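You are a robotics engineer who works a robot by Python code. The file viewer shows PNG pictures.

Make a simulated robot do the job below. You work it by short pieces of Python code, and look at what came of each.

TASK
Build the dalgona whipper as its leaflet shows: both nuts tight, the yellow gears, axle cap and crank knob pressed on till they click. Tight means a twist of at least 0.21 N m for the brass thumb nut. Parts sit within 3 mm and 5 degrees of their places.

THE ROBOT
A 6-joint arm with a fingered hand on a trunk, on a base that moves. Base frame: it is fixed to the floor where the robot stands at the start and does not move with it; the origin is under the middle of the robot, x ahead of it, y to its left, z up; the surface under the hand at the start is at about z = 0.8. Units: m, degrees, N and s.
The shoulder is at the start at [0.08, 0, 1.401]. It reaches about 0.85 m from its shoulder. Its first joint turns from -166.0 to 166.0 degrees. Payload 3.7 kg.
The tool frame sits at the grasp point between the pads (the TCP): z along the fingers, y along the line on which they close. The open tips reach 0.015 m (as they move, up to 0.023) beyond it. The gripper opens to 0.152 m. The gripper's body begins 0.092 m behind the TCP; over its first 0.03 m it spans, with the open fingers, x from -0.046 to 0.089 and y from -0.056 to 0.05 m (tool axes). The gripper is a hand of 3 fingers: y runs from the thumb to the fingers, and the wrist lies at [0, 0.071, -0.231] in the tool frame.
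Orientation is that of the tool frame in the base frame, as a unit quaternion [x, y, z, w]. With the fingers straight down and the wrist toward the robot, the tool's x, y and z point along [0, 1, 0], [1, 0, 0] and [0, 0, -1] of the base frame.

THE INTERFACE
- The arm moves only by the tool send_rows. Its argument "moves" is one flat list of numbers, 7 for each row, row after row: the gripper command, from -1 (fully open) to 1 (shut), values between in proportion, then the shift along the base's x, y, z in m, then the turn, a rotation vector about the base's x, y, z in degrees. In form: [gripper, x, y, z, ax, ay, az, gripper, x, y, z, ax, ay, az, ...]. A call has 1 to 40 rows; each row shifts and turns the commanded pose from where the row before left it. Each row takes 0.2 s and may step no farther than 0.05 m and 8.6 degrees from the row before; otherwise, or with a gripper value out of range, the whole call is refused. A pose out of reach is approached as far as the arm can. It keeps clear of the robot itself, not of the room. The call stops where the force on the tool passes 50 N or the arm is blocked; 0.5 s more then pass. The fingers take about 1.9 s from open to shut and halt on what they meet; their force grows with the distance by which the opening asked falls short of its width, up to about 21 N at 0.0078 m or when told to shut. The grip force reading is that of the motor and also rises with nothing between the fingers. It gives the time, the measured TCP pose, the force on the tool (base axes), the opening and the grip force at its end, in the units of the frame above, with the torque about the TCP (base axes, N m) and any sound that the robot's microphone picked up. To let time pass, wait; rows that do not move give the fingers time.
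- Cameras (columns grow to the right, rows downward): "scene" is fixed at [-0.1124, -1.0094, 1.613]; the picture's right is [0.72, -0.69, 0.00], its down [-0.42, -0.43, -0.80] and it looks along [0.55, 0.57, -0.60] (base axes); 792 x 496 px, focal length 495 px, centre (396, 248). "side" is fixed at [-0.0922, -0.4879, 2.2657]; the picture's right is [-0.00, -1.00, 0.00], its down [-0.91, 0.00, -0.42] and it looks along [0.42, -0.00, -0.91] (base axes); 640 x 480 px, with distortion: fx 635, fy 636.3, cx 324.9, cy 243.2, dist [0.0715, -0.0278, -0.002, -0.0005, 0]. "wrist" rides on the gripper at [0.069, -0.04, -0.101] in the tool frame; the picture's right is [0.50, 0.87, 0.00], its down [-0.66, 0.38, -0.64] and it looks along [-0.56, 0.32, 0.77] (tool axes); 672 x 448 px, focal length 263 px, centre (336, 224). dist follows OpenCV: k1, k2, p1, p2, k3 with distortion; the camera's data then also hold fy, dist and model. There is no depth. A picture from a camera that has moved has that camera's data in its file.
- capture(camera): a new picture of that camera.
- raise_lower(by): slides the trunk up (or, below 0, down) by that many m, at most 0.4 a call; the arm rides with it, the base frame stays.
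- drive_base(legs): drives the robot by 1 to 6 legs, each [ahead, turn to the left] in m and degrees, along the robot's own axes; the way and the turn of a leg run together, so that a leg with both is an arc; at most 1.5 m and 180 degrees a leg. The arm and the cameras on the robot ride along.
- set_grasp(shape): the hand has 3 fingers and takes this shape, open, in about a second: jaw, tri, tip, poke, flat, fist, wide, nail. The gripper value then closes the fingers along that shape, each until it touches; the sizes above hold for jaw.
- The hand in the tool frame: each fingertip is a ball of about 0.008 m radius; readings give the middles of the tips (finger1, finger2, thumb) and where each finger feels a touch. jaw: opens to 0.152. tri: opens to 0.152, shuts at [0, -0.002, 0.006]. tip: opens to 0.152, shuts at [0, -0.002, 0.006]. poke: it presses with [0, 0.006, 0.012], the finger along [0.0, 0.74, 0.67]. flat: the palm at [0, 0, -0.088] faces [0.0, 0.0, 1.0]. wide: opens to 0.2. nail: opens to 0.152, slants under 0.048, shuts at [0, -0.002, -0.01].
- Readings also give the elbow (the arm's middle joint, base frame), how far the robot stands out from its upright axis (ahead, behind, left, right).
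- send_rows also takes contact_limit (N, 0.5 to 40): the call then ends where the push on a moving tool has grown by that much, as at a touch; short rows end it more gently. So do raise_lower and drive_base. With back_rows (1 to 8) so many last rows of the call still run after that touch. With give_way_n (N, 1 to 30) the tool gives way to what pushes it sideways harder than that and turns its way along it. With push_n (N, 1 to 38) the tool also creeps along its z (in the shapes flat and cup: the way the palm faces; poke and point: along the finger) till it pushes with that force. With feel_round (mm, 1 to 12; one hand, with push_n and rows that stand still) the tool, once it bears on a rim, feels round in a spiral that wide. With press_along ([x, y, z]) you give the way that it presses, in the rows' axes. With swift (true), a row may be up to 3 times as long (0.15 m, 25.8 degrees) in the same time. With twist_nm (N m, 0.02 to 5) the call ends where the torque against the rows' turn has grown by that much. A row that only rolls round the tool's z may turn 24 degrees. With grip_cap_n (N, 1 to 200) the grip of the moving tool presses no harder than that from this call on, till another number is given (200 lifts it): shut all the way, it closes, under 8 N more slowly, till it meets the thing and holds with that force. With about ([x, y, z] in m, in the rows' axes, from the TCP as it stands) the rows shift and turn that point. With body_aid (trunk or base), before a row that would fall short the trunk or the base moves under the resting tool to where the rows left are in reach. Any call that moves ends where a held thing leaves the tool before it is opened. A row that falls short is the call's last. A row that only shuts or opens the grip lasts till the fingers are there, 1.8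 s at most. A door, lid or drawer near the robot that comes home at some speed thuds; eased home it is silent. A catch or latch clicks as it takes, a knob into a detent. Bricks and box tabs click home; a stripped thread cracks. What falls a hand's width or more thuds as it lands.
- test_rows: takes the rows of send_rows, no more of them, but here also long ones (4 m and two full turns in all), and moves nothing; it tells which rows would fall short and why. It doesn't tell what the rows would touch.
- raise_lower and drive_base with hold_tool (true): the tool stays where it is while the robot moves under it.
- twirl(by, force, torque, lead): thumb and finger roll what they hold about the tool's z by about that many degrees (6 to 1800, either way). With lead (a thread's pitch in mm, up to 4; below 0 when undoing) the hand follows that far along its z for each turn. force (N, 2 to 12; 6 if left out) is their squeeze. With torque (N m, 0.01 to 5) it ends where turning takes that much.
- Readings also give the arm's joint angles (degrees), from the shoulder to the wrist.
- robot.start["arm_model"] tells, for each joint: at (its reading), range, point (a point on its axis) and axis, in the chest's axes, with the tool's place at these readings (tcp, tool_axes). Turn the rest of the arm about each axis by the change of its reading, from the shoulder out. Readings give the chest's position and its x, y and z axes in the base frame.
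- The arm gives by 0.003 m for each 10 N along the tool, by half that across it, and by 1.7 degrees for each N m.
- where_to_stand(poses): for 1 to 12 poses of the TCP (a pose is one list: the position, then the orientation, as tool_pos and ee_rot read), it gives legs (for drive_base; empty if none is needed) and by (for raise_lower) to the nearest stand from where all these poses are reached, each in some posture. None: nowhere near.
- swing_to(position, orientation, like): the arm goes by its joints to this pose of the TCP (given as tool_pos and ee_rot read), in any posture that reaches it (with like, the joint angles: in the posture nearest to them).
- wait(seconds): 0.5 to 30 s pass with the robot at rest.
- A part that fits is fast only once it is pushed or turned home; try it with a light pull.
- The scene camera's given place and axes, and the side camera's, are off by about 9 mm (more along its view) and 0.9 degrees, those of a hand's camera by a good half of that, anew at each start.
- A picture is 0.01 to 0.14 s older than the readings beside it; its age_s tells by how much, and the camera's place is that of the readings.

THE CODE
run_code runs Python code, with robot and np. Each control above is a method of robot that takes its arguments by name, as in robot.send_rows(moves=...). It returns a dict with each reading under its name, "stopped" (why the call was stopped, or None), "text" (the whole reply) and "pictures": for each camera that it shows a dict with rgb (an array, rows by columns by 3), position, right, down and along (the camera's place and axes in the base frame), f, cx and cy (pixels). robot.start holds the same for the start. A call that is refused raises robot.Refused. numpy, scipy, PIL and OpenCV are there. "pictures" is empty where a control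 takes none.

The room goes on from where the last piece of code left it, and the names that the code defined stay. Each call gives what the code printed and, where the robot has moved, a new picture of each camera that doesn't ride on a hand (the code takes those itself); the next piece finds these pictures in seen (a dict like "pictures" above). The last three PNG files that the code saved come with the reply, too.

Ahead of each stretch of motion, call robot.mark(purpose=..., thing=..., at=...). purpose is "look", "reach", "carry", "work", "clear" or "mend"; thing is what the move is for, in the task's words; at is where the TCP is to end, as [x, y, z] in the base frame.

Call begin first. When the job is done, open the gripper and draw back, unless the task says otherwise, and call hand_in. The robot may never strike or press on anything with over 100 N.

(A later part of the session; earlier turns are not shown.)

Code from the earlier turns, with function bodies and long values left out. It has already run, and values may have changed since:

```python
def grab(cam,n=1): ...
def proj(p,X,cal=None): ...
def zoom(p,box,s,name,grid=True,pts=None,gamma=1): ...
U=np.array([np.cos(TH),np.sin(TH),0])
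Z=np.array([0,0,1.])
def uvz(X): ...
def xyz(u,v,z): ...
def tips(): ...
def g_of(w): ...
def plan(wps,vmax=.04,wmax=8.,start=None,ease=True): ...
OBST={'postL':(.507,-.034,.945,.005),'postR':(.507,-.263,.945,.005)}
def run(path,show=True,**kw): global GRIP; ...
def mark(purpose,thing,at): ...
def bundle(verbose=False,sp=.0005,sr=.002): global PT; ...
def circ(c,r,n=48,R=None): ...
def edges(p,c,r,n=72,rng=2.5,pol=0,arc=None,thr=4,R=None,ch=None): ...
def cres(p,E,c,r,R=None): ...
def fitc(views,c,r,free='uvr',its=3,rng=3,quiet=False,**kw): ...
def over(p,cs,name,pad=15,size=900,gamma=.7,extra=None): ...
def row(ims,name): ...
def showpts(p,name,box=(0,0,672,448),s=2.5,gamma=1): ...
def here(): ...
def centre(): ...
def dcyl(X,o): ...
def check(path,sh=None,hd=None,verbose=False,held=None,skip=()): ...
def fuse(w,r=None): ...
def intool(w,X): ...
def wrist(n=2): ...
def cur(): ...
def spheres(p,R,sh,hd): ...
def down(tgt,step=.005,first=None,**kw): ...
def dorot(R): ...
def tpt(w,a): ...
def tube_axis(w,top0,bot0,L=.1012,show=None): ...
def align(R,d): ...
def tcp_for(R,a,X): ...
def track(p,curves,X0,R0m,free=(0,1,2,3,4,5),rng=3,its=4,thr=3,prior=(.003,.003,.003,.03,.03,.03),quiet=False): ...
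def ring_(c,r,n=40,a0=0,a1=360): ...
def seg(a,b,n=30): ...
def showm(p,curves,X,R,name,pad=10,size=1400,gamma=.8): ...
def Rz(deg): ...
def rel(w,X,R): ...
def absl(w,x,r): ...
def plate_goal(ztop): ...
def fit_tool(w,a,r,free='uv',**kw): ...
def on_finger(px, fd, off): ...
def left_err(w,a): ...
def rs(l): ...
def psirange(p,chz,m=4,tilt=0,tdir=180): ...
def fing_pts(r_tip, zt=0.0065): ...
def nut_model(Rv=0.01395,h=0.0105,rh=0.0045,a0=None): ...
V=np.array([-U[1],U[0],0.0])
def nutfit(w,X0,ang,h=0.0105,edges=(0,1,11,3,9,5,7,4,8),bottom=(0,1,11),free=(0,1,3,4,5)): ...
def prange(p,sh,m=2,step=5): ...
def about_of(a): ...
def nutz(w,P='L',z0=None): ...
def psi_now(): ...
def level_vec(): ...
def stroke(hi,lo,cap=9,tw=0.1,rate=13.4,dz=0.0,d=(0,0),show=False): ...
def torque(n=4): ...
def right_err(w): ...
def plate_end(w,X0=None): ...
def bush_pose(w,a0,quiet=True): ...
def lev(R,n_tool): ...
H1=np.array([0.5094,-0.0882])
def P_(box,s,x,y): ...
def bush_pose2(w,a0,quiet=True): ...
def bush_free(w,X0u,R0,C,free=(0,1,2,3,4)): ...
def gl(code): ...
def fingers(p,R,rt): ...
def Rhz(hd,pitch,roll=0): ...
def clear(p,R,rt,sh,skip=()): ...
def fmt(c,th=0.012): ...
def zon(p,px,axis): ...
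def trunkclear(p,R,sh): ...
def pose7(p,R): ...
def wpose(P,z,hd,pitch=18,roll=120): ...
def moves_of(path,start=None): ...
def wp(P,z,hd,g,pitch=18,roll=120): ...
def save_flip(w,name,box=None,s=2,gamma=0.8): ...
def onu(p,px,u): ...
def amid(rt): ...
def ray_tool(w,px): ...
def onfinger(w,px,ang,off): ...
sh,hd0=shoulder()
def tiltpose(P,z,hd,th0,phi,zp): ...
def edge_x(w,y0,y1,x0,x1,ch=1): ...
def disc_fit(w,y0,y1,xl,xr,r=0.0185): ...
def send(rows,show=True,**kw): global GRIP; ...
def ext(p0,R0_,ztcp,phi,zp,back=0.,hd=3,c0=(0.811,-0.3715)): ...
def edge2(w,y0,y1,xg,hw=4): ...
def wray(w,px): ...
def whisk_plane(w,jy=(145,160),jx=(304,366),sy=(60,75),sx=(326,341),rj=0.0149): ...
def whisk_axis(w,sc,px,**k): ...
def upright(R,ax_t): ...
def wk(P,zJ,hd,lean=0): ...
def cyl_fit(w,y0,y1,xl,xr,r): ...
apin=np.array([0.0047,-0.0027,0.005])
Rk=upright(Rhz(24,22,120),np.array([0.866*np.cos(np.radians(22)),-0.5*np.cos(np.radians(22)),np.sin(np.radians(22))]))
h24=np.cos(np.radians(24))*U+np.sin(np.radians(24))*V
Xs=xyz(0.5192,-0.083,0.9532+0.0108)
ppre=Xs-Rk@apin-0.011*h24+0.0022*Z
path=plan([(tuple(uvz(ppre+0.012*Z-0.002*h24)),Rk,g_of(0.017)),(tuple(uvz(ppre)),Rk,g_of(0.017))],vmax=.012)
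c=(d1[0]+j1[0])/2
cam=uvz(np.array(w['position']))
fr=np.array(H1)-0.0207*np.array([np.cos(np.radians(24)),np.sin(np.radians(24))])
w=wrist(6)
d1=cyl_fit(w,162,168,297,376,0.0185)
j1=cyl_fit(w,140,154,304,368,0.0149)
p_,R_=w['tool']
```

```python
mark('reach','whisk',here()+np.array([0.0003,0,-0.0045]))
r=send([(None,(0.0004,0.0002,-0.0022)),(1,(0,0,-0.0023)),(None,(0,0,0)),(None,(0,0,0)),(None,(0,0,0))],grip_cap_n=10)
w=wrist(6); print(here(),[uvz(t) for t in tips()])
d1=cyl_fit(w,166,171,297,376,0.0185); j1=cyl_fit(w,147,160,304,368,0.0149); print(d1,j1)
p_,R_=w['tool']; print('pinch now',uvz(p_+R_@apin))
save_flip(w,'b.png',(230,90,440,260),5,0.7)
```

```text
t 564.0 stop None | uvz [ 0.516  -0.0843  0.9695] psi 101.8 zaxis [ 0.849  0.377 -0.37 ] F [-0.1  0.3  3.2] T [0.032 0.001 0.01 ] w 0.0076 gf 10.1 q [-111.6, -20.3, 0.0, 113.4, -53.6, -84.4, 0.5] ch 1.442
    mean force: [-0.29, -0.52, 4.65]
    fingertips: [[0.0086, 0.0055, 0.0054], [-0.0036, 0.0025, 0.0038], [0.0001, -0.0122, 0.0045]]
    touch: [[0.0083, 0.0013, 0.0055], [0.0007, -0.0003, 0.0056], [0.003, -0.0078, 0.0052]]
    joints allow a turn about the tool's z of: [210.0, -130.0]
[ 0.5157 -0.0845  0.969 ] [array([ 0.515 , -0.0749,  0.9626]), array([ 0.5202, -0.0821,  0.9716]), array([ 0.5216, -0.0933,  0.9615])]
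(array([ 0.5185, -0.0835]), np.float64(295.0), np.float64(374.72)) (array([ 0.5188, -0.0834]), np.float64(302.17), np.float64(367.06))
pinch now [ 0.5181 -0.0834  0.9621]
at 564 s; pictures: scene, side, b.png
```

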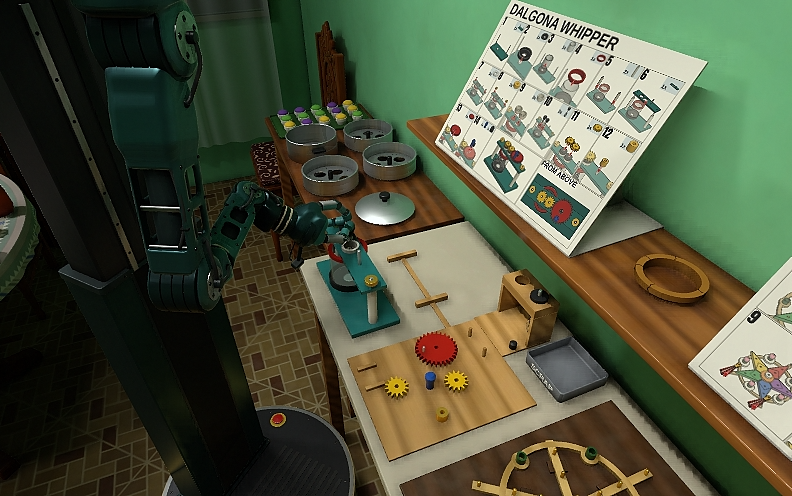

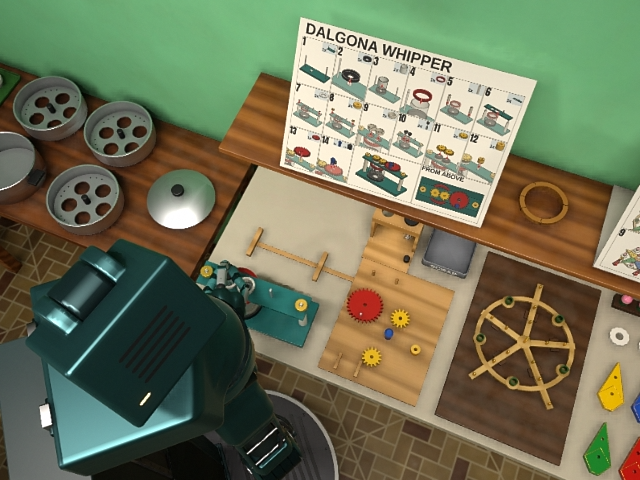

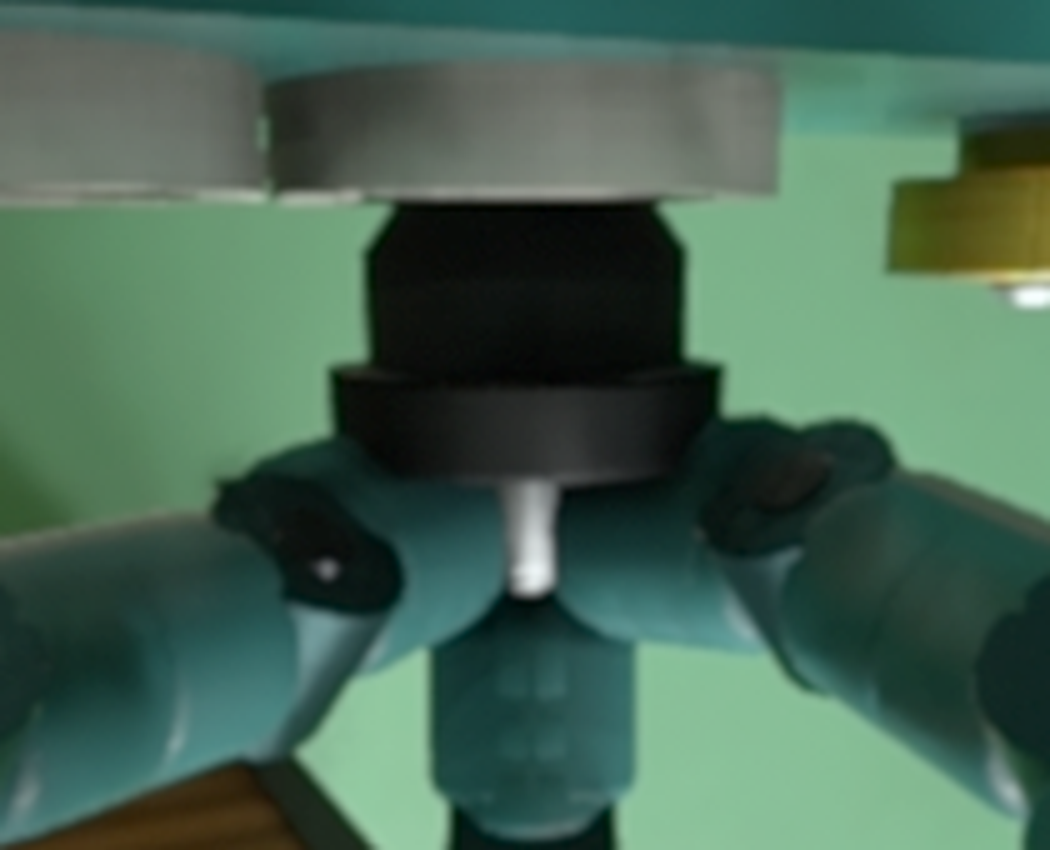

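```python
mark('carry','whisk',here()+np.array([-0.0099,-0.0048,-0.015]))
r=send([(None,(0,0,0.004)),(None,(-0.005,-0.0024,0.001)),(None,(-0.0047,-0.0024,-0.001))])
w=wrist(6); print(here(),[uvz(t) for t in tips()])
d1=cyl_fit(w,166,171,297,376,0.0185); j1=cyl_fit(w,147,160,304,368,0.0149); print(d1,j1)
save_flip(w,'b.png',(230,90,440,260),5,0.7)
```

```text
t 565.1 stop None | uvz [ 0.5073 -0.0893  0.9723] psi 101.9 zaxis [ 0.847  0.378 -0.373] F [-0.4 -0.3 -0.1] T [-0.011  0.028  0.03 ] w 0.0067 gf 7.5 q [-113.4, -21.8, 0.0, 115.1, -53.7, -86.1, 1.2] ch 1.442
    fingertips: [[0.0098, 0.0058, 0.0059], [-0.0036, 0.0025, 0.0038], [-0.0005, -0.0114, 0.0059]]
    touch: [[0.0061, 0.0006, 0.0058], [0.0014, -0.0017, 0.0071], [0.0033, -0.0072, 0.0071]]
    joints allow a turn about the tool's z of: [210.0, -130.0]
[ 0.5072 -0.09    0.9714] [array([ 0.5062, -0.0796,  0.964 ]), array([ 0.5118, -0.0876,  0.974 ]), array([ 0.5145, -0.0978,  0.9642])]
(array([ 0.5102, -0.0887]), np.float64(295.59), np.float64(375.07)) (array([ 0.5102, -0.0888]), np.float64(302.77), np.float64(367.61))
at 565 s; pictures: scene, side, b.png
```

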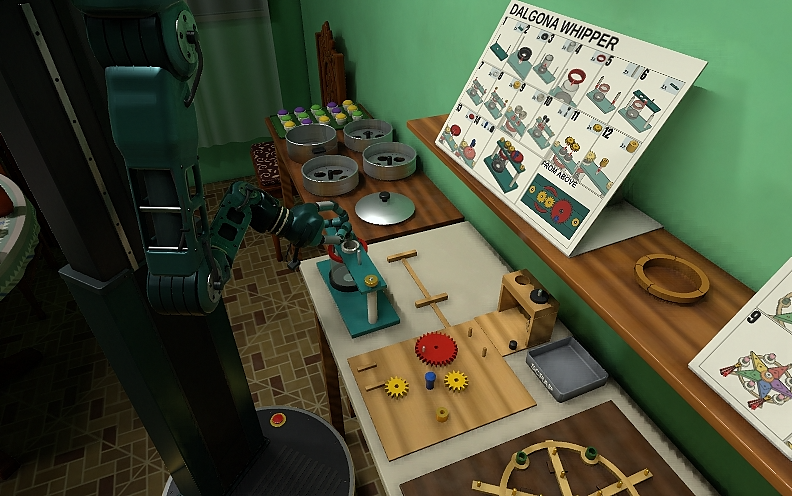

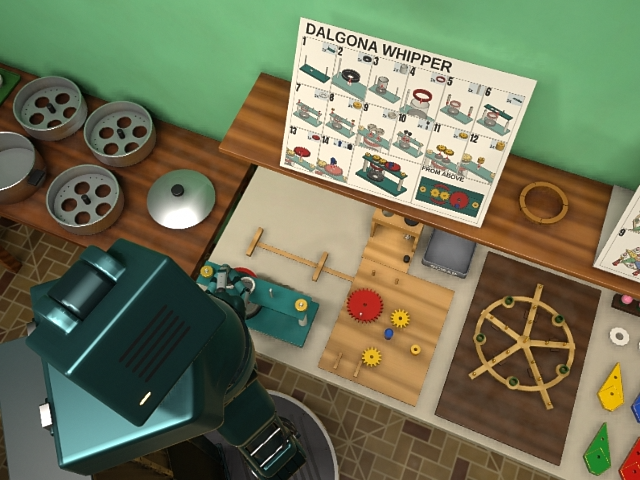

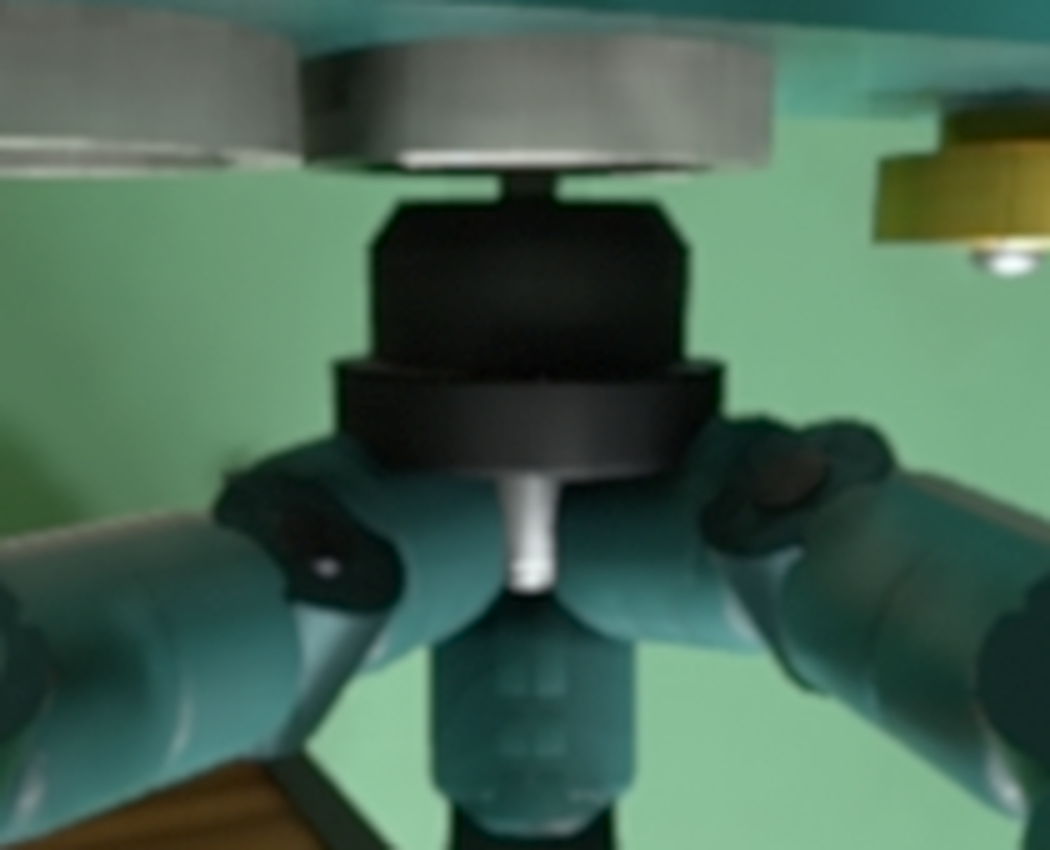

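```python
r=send([(None,(-0.0011,0.0006,-0.003))]+[(None,(0,0,-0.004))]*4+[(None,(0,0,-0.002))],contact_limit=3)
w=wrist(6); print(here(),[uvz(t) for t in tips()])
save_flip(w,'b.png',(230,90,440,260),5,0.7)
```

```text
t 566.9 stop stopped in row 6: the force on the tool changed by as much as was asked; the commanded pose now lies on the row's line, as far along as the tool got | uvz [ 0.506  -0.0884  0.9573] psi 101.9 zaxis [ 0.848  0.378 -0.371] F [ 1.1 -0.3  0.4] T [ 0.016 -0.015 -0.01 ] w 0.0067 gf 8.4 q [-114.1, -21.5, 0.0, 111.1, -54.1, -84.3, 4.8] ch 1.442
    fingertips: [[0.0092, 0.0051, 0.005], [-0.0039, 0.0028, 0.0047], [0.0006, -0.0125, 0.0049]]
    touch: [[0.0067, 0.0007, 0.0066], [0.0004, -0.001, 0.0074], [0.0016, -0.006, 0.0076]]
    joints allow a turn about the tool's z of: [210.0, -130.0]
    stopped in row 6: the force on the tool changed by as much as was asked; the commanded pose now lies on the row's line, as far along as the tool got
[ 0.5056 -0.0884  0.9567] [array([ 0.5043, -0.079 ,  0.9498]), array([ 0.511 , -0.0854,  0.9594]), array([ 0.5117, -0.0971,  0.9485])]
at 567 s; pictures: scene, side, b.png
```

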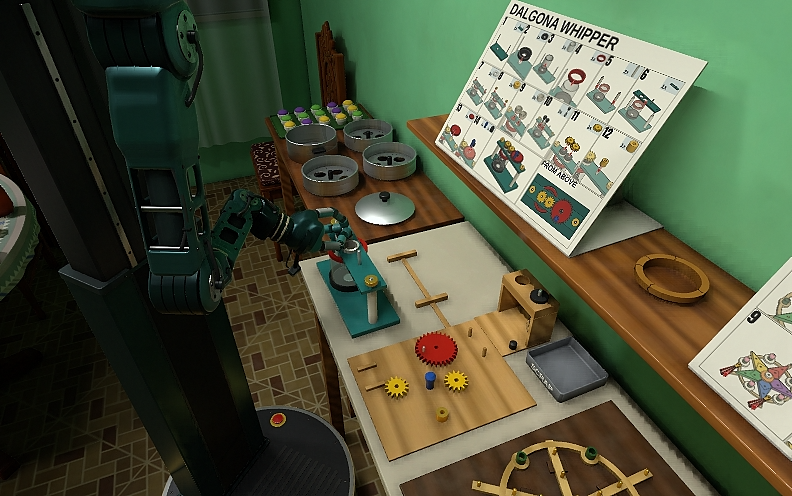

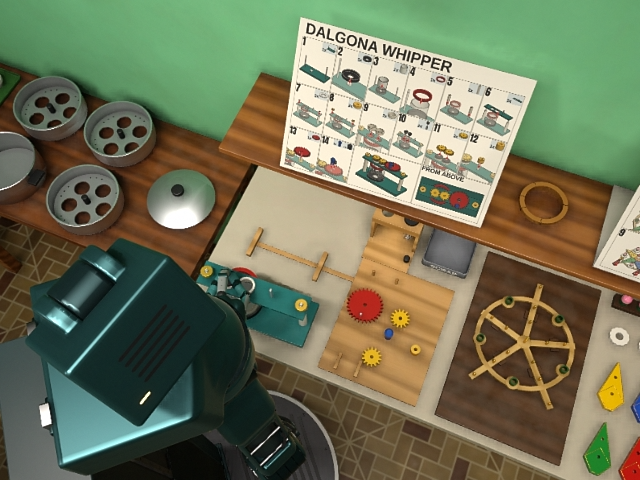

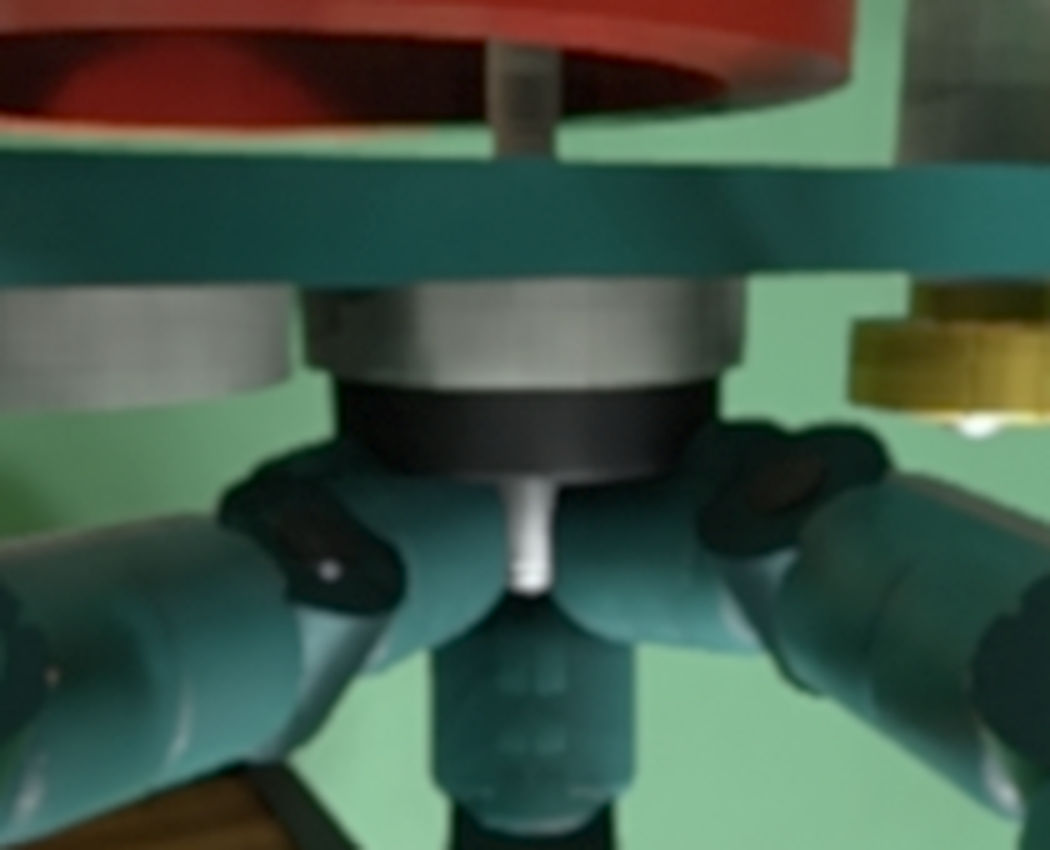

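```python
OBST.pop('disc1'); OBST.pop('stub1')
OBST['wh1']=(H1[0],H1[1],0.9395,0.0185); OBST['st1']=(H1[0],H1[1],0.954,0.004)
def Rw(hd,th): return Rhz(hd,th,120)
def hv(hd): return np.cos(np.radians(hd))*U+np.sin(np.radians(hd))*V
P2=(0.8095,-0.4312)
for hd in (-8,-4,0,4):
  for th in (19,21):
    s=''
    for z_ in (0.9285,1.0,1.033):
        R=Rw(hd,th); p=xyz(P2[0],P2[1],z_)-R@apin; c=clear(p,R,0.011,sh)
        s+=' | '+('none' if c is None else '%s %.3f'%(np.round(c[0]).astype(int),c[1]['shelf']))
    print(hd,th,s)
```

```text
-8 19  | [-39  19   0  59 -52 -42 -12] 0.083 | [-39  16   0  79 -40 -54 -29] 0.036 | [-39  17   0  86 -37 -59 -34] 0.009
-8 21  | [-39  19   0  60 -49 -44 -16] 0.075 | [-39  17   0  80 -39 -56 -31] 0.029 | [-39  17   0  86 -36 -62 -36] 0.005
-4 19  | [-37  18   0  60 -48 -37 -18] 0.087 | [-37  16   0  80 -36 -50 -35] 0.039 | [-37  16   0  87 -33 -56 -40] 0.009
-4 21  | [-37  19   0  61 -45 -40 -22] 0.078 | [-37  17   0  80 -35 -53 -37] 0.033 | [-37  17   0  87 -32 -59 -42] 0.005
0 19  | [-35  18   0  61 -43 -33 -26] 0.090 | [-35  16   0  80 -31 -47 -42] 0.040 | [-35  16   0  87 -28 -53 -47] 0.009
0 21  | [-35  19   0  62 -40 -36 -30] 0.082 | [-35  16   0  81 -30 -50 -44] 0.034 | [-35  17   0  87 -27 -56 -48] 0.005
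4 19  | [-32  18   0  60 -36 -29 -35] 0.092 | [-32  16   0  80 -25 -44 -50] 0.041 | [-32  16   0  87 -22 -50 -54] 0.009
4 21  | [-32  19   0  61 -34 -32 -38] 0.084 | [-32  17   0  81 -24 -47 -51] 0.035 | [-32  17   0  87 -22 -53 -55] 0.005
at 567 s; pictures: none, as the robot has not moved
```

```python
TH2=19; HD2=0
R2=Rw(HD2,TH2); ppre=xyz(P2[0]-0.02,P2[1],0.9285+0.0042)-R2@apin
mark('clear','whisk',here()+np.array([0,0,0.004]))
r=send([(g_of(0.022),(0,0,0.0015)),(None,(0,0,0.004))])
print(r['stopped'])
h0=here()
wps=[(tuple(h0+np.array([-0.002,-0.001,0.022])),None,g_of(0.022)),((0.535,-0.125,1.035),Rw(21,22),g_of(0.02)),((0.63,-0.29,1.03),Rw(10,20),g_of(0.017)),((0.735,-0.415,0.958),R2,g_of(0.017)),(tuple(uvz(ppre)),R2,g_of(0.017))]
path=plan(wps,vmax=.04); check(path)
print(robot.test_rows(moves=moves_of(path))['text'])
```

```text
t 567.8 stop None | uvz [ 0.5045 -0.0889  0.9603] psi 101.7 zaxis [ 0.848  0.376 -0.373] F [-0.7  0.7  0.4] T [-0.015 -0.016  0.   ] w 0.0182 gf 0.0 q [-114.1, -21.6, 0.0, 112.3, -54.0, -85.0, 4.0] ch 1.442
    fingertips: [[0.0128, 0.0084, 0.005], [-0.0092, 0.0052, 0.0048], [-0.0006, -0.0163, 0.0045]]
    joints allow a turn about the tool's z of: [210.0, -130.0]
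None
rows 15 min shelf,table,obst,margin [ 0.063  0.048  0.004 17.989] {'rack': 0.008, 'disc2': 0.004, 'stub2': 0.011, 'wh1': 0.019, 'st1': 0.009} max dq [11.  7.  0. 11.  5.  7.  8.] end q [-34.  14.   0.  68. -39. -35. -31.]
every row is in reach
fingertips at the last pose, as now bent (base frame): [[0.593, -0.666, 0.932], [0.594, -0.682, 0.949], [0.583, -0.693, 0.932]]
at 568 s; pictures: scene, side
```

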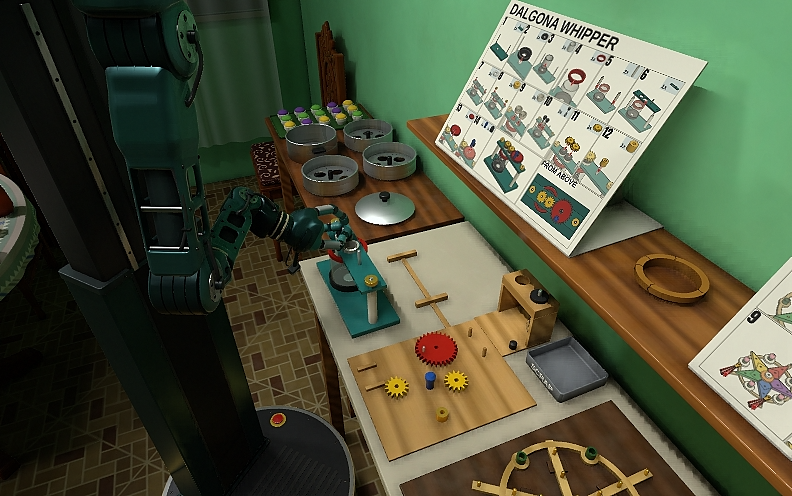

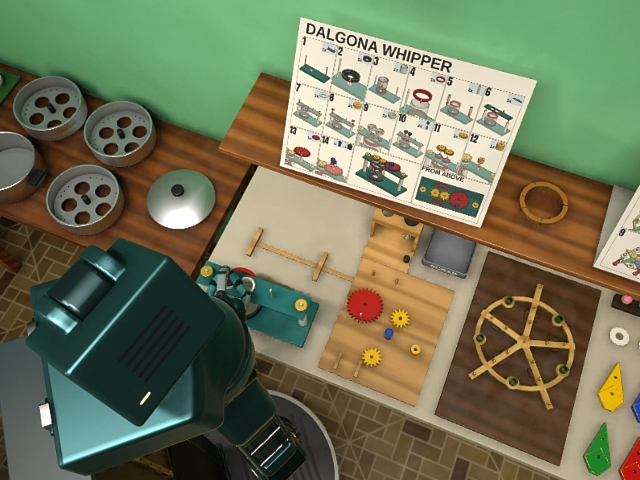

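```python
mark('reach','whisk',uvz(ppre))
r=run(path)
w=wrist(6); print(here(),[uvz(t) for t in tips()])
save_flip(w,'b.png',(230,90,440,260),5,0.7)
sc=grab('scene',6); zoom(sc,(315,205,385,275),12,'a.png',gamma=0.6)
```

```text
t 571.3 stop None | uvz [ 0.7861 -0.4316  0.9415] psi 79.6 zaxis [ 0.947  0.002 -0.323] F [-0.2 -0.2  0.7] T [-0.02   0.025  0.   ] w 0.0178 gf 0.1 q [-33.6, 14.0, 0.0, 68.2, -38.7, -34.6, -31.2] ch 1.442
    fingertips: [[0.0161, 0.0092, 0.0061], [-0.0153, 0.0075, 0.0053], [0.0008, -0.0176, 0.0053]]
    joints allow a turn about the tool's z of: [170.0, -70.0]
[ 0.7864 -0.4316  0.9408] [array([ 0.7892, -0.4156,  0.93  ]), array([ 0.7969, -0.4327,  0.9552]), array([ 0.7884, -0.4464,  0.9301])]
at 571 s; pictures: scene, side, b.png, a.png
```

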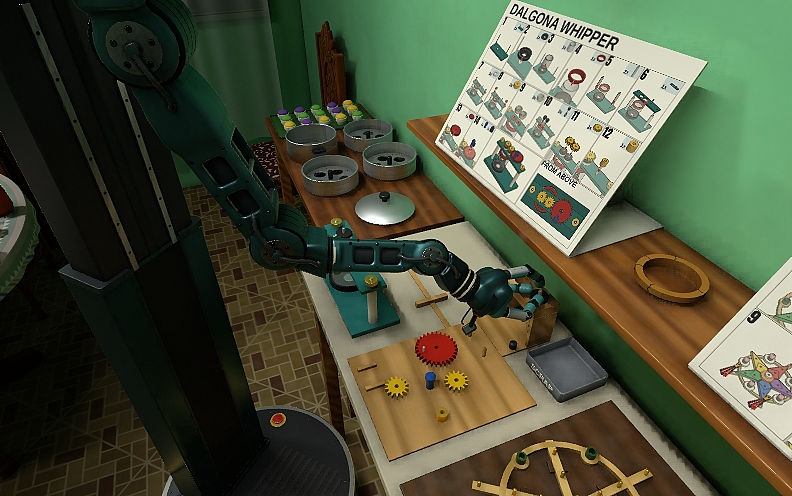

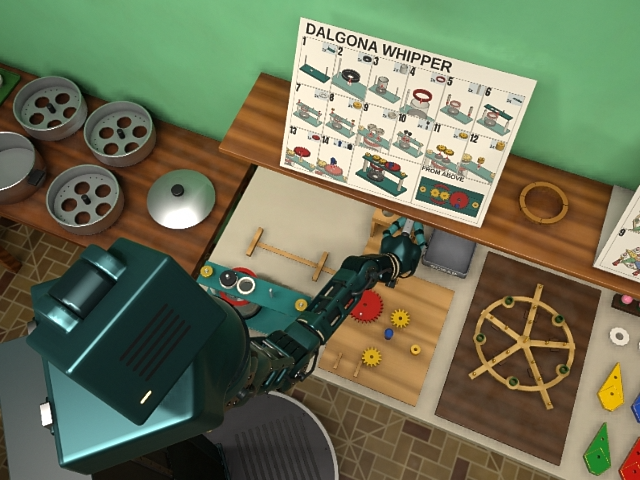

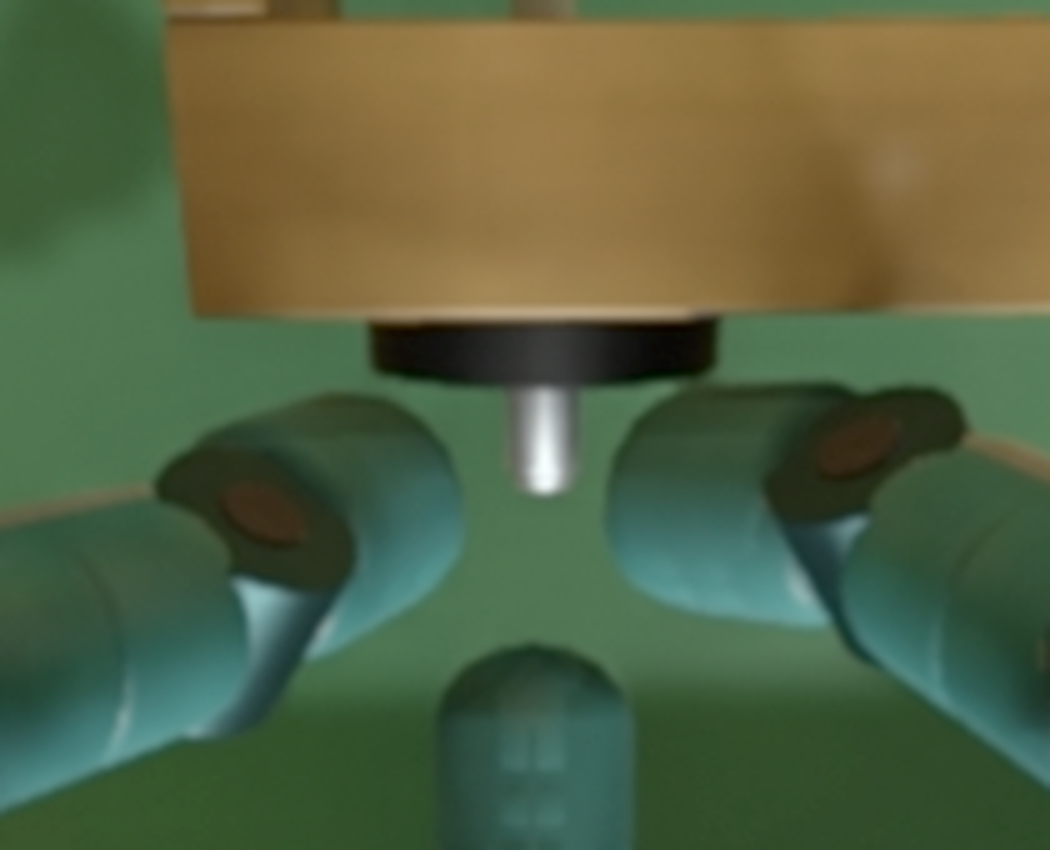

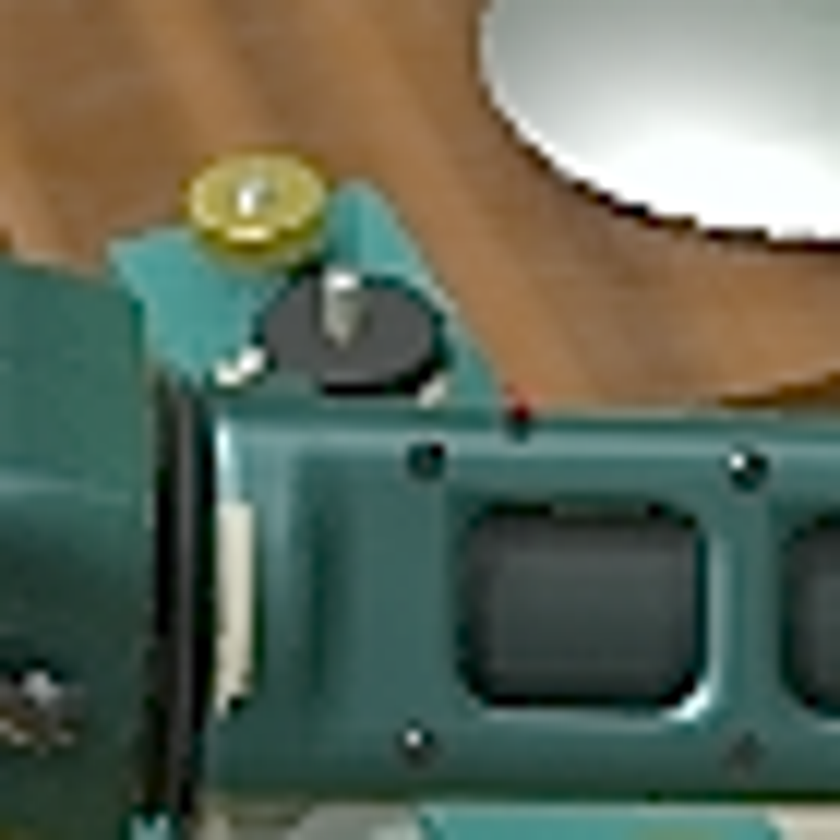

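```python
d2=cyl_fit(w,157,162,304,373,0.0185); print(d2)
c=d2[0]; p_,R_=w['tool']; pn=uvz(p_+R_@apin); print('pinch now',pn)
st=zon(w,(230+544/5-.5,90+494/5-.5),c-np.array([0.002,0])); print('stub top',st)
dt=zon(w,(230+544/5-.5,90+386/5-.5),c-np.array([0.0185,0])); print('disc top',dt)
tgt=np.array([c[0]+0.0003,c[1],dt[2]+0.0108+0.0035]); d=tgt-pn; print(d)
assert np.abs(d[1:]).max()<0.004 and 0.015<d[0]<0.025
mark('reach','whisk',here()+d)
r=send([(None,(d[0]*0.45,d[1]*0.8,d[2]*0.5)),(None,(d[0]*0.35,d[1]*0.2,d[2]*0.5)),(None,(d[0]*0.2,0,0))])
w=wrist(6); print(here(),[uvz(t) for t in tips()])
save_flip(w,'b.png',(230,90,440,260),5,0.7)
```

```text
(array([ 0.8078, -0.4301]), np.float64(302.91), np.float64(373.62))
pinch now [ 0.7894 -0.4316  0.9341]
stub top [ 0.8058 -0.4304  0.9323]
disc top [ 0.7893 -0.4306  0.9183]
[ 0.0187  0.0015 -0.0015]
t 572.2 stop None | uvz [ 0.806  -0.4282  0.9412] psi 79.6 zaxis [ 0.947  0.002 -0.323] F [ 0.4  0.  -0.8] T [0.028 0.011 0.   ] w 0.0178 gf 0.1 q [-34.8, 17.8, 0.0, 62.3, -41.9, -33.8, -27.2] ch 1.442
    fingertips: [[0.0161, 0.0092, 0.0061], [-0.0153, 0.0075, 0.0053], [0.0008, -0.0176, 0.0053]]
    joints allow a turn about the tool's z of: [140.0, -70.0]
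[ 0.8057 -0.4284  0.9402] [array([ 0.8085, -0.4124,  0.9294]), array([ 0.8162, -0.4295,  0.9546]), array([ 0.8077, -0.4432,  0.9295])]
at 572 s; pictures: scene, side, b.png
```

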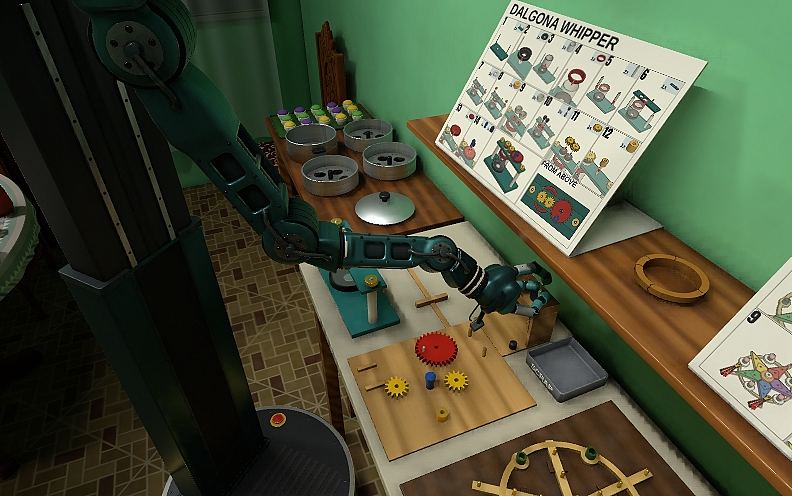

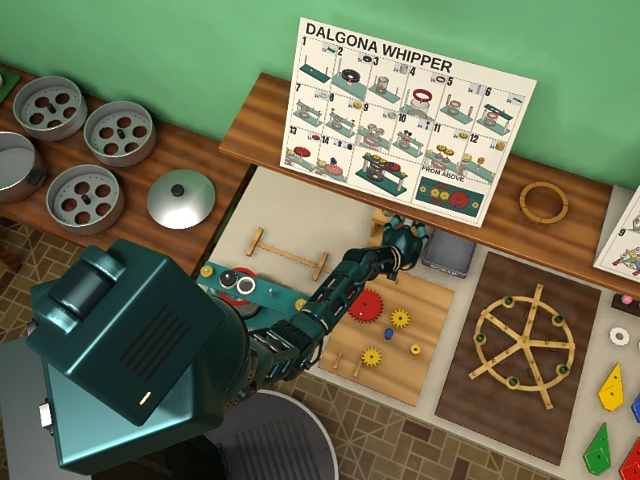

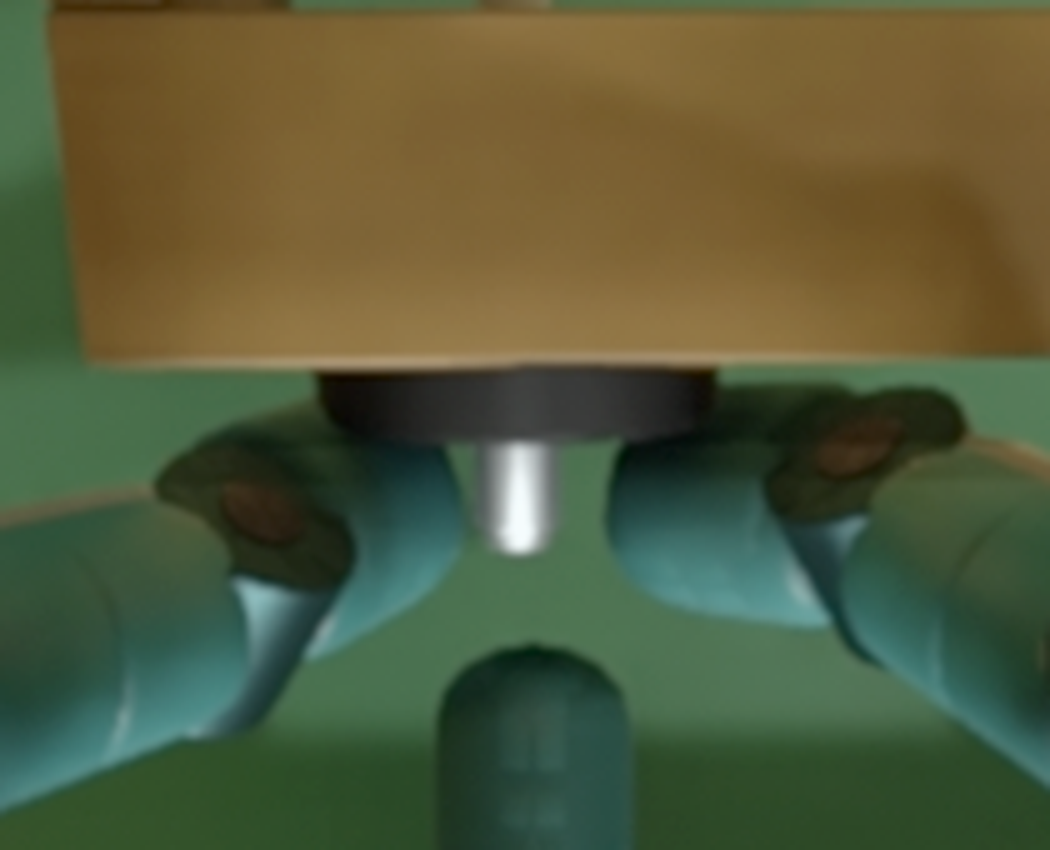

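```python
d2=cyl_fit(w,165,169,293,373,0.0185); print(d2)
c=d2[0]; p_,R_=w['tool']; pn=uvz(p_+R_@apin); print('pinch now',pn)
du=float(np.clip(c[0]+0.0002-pn[0],-0.001,0.001)); print(du)
mark('reach','whisk',here()+np.array([du,-0.0013,-0.0042]))
r=send([(None,(du,-0.0013,-0.002)),(g_of(0.004),(0,0,-0.0023)),(None,(0,0,0)),(None,(0,0,0)),(None,(0,0,0))],grip_cap_n=10)
w=wrist(6); print(here(),[uvz(t) for t in tips()])
p_,R_=w['tool']; print('pinch now',uvz(p_+R_@apin))
save_flip(w,'b.png',(230,90,440,260),5,0.7)
```

```text
(array([ 0.8076, -0.4296]), np.float64(292.09), np.float64(373.54))
pinch now [ 0.8087 -0.4284  0.9334]
-0.000925883196160715
t 573.5 stop None | uvz [ 0.8068 -0.4302  0.9355] psi 79.6 zaxis [ 0.947  0.002 -0.32 ] F [0.2 0.1 2.5] T [0.012 0.026 0.03 ] w 0.011 gf 9.7 q [-34.5, 18.1, 0.0, 60.8, -42.7, -32.8, -26.1] ch 1.442
    mean force: [0.44, 0.22, 2.7]
    fingertips: [[0.009, 0.0043, 0.0051], [-0.0028, 0.0018, 0.0005], [-0.0008, -0.0123, 0.0051]]
    touch: [[0.0101, 0.0021, 0.0035], [0.002, -0.0008, 0.0028], [0.0028, -0.0063, 0.0053]]
    joints allow a turn about the tool's z of: [140.0, -70.0]
[ 0.8059 -0.4301  0.9352] [array([ 0.8089, -0.4219,  0.9282]), array([ 0.8074, -0.43  ,  0.9382]), array([ 0.809 , -0.4412,  0.9284])]
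pinch now [ 0.8089 -0.4301  0.9285]
at 574 s; pictures: scene, side, b.png
```

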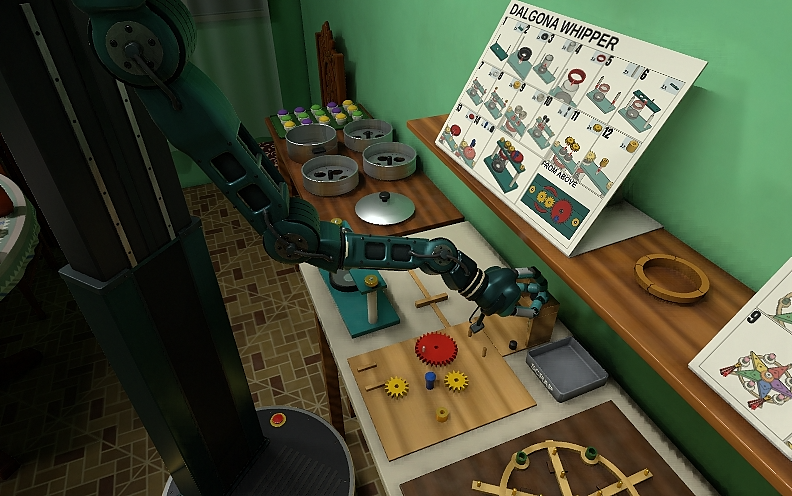

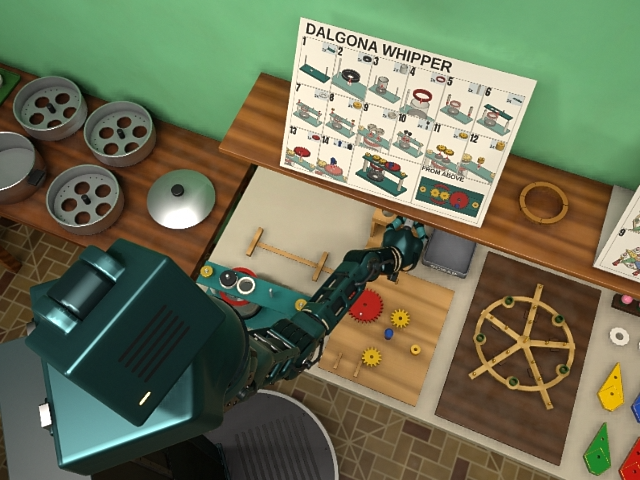

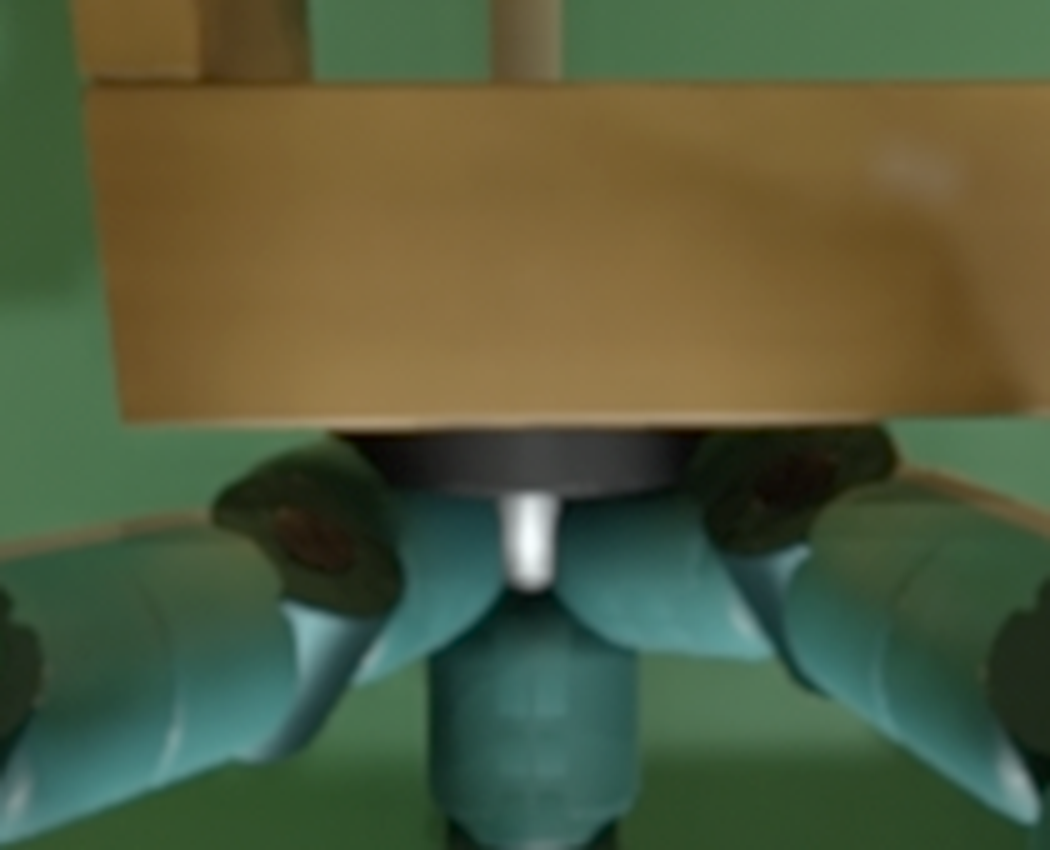

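```python
mark('carry','whisk',here()+np.array([0,0,0.105]))
r=send([(None,(-0.0003,0,0.003)),(None,(0,0,0.005)),(None,(0,0,0.007)),(None,(0,0,0.008)),(None,(0,0,0.007))])
w=wrist(6); print(here(),[uvz(t) for t in tips()])
save_flip(w,'b.png',(230,60,440,260),5,0.7)
J,n,s,e=whisk_plane(w,jy=(147,160),jx=(303,367),sy=(112,122),sx=(328,341)); print(uvz(J),np.round(e,2),((J-w['tool'][0])@w['tool'][1]).round(4),uvz(n))
```

```text
t 575.0 stop None | uvz [ 0.8038 -0.4294  0.9657] psi 79.5 zaxis [ 0.946  0.004 -0.325] F [ 0.5 -0.3 -0.5] T [-0.022  0.002  0.03 ] w 0.009 gf 7.7 q [-34.6, 16.3, 0.0, 70.4, -35.9, -39.0, -34.7] ch 1.442
    fingertips: [[0.0101, 0.0059, 0.0054], [-0.0042, 0.0019, 0.0018], [0.0, -0.011, 0.0061]]
    touch: [[0.0069, 0.0015, 0.0057], [0.0025, -0.0009, 0.004], [0.0029, -0.0066, 0.0053]]
    joints allow a turn about the tool's z of: [250.0, -70.0]
[ 0.8041 -0.43    0.965 ] [array([ 0.8073, -0.4198,  0.9577]), array([ 0.8073, -0.4304,  0.9687]), array([ 0.8081, -0.4395,  0.9578])]
[ 0.8062 -0.4302  0.9351] [301.76 368.08 327.45 340.46] [ 0.0237 -0.014   0.0117] [ 0.0022  0.9997 -0.0251]
at 575 s; pictures: scene, side, b.png
```

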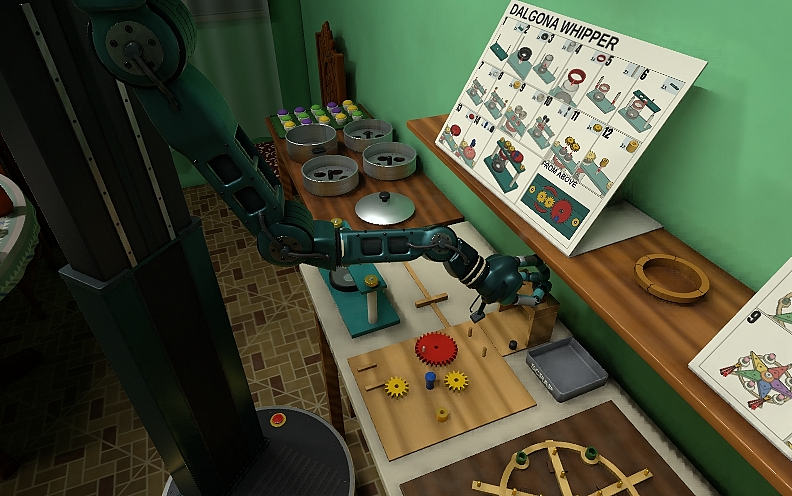

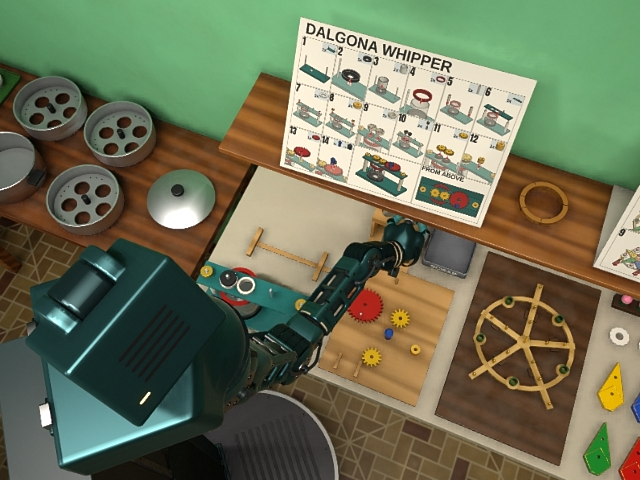

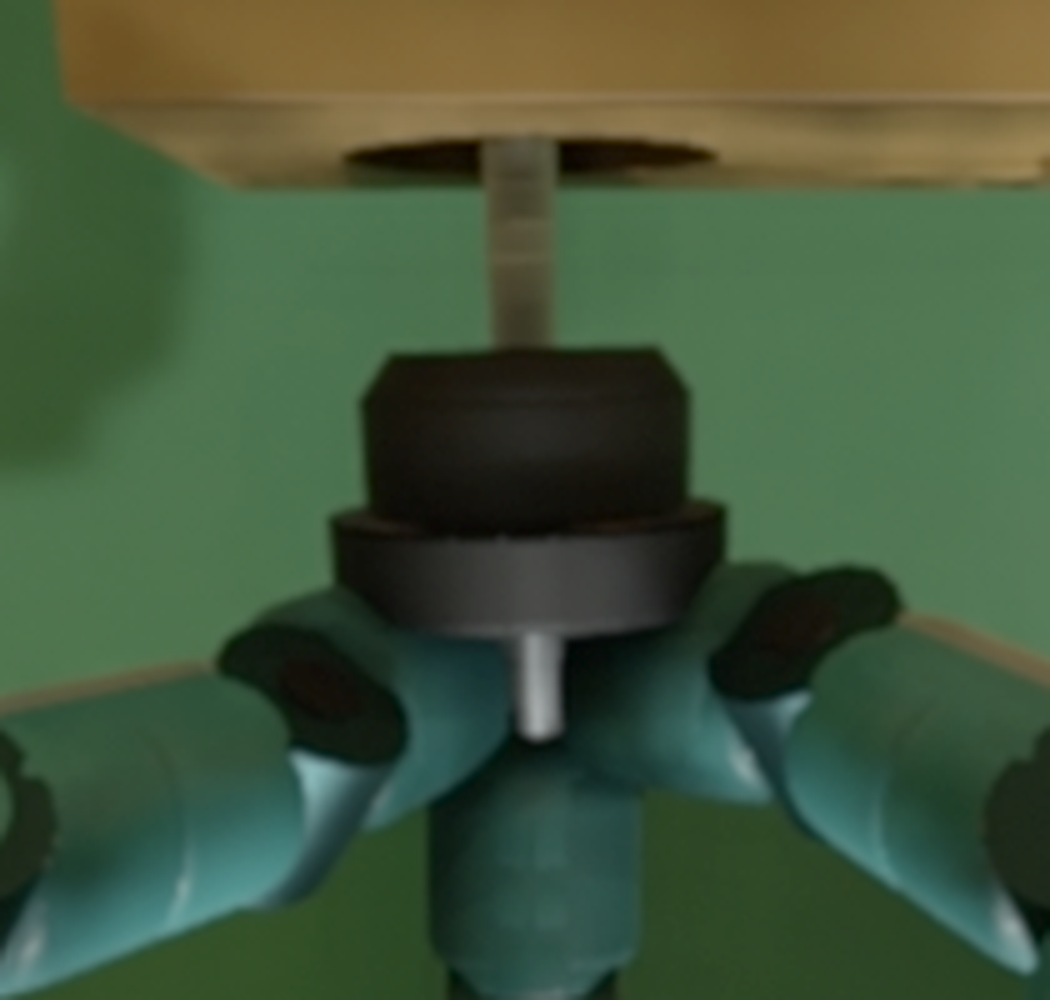

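```python
OBST.pop('disc2'); OBST.pop('stub2')
h0=here(); q_=h0+np.array([0.0008,0.0018,0])
wps=[((q_[0],q_[1],0.985),None,None),((q_[0],q_[1],1.025),None,None),((q_[0]-0.001,q_[1],1.037),None,None),((q_[0]-0.009,q_[1],1.042),None,None),((q_[0]-0.045,q_[1]+0.002,1.042),None,None),((q_[0]-0.06,q_[1]+0.004,1.041),None,None)]
path=plan(wps,vmax=.009); check(path)
mark('carry','whisk',wps[-1][0])
r=run(path)
w=wrist(6); sc=grab('scene',8); print(here(),[uvz(t) for t in tips()])
save_flip(w,'b.png',(230,30,440,260),4,0.7)
J,n,s,e=whisk_plane(w,jy=(147,160),jx=(303,367),sy=(60,75),sx=(324,338)); print(uvz(J),np.round(e,2),((J-w['tool'][0])@w['tool'][1]).round(4),uvz(n))
c_=np.ravel(proj(sc,J-0.05*Z)); bx_=(int(c_[0])-25,int(c_[1])-25,int(c_[0])+25,int(c_[1])+25); print(bx_)
zoom(sc,bx_,18,'a.png',gamma=0.7)
```

```text
rows 16 min shelf,table,obst,margin [ 0.007  0.078  0.039 45.67 ] {} max dq [0. 1. 0. 2. 1. 2. 2.] end q [-33.   6.   0. 101. -25. -56. -51.]
t 578.7 stop None | uvz [ 0.7449 -0.4265  1.0423] psi 79.5 zaxis [ 0.946  0.004 -0.325] F [-0.5  0.4 -0.9] T [-0.011  0.028  0.02 ] w 0.0104 gf 6.7 q [-32.6, 6.0, 0.0, 101.4, -24.5, -56.1, -51.0] ch 1.442
    fingertips: [[0.0101, 0.0059, 0.0054], [-0.0035, 0.0013, 0.0005], [-0.0002, -0.0104, 0.0048]]
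    touch: [[0.0065, 0.0009, 0.0064], [0.0017, -0.0009, 0.0042], [0.0032, -0.0062, 0.0053]]
    joints allow a turn about the tool's z of: [270.0, -60.0]
[ 0.7449 -0.4264  1.0418] [array([ 0.748 , -0.4162,  1.0346]), array([ 0.7465, -0.427 ,  1.0451]), array([ 0.7478, -0.4355,  1.0355])]
[ 0.7475 -0.4267  1.012 ] [301.71 367.75 325.12 338.55] [ 0.0235 -0.014   0.0121] [ 0.0033  0.9995 -0.0322]
(489, 261, 539, 311)
at 579 s; pictures: scene, side, b.png, a.png
```

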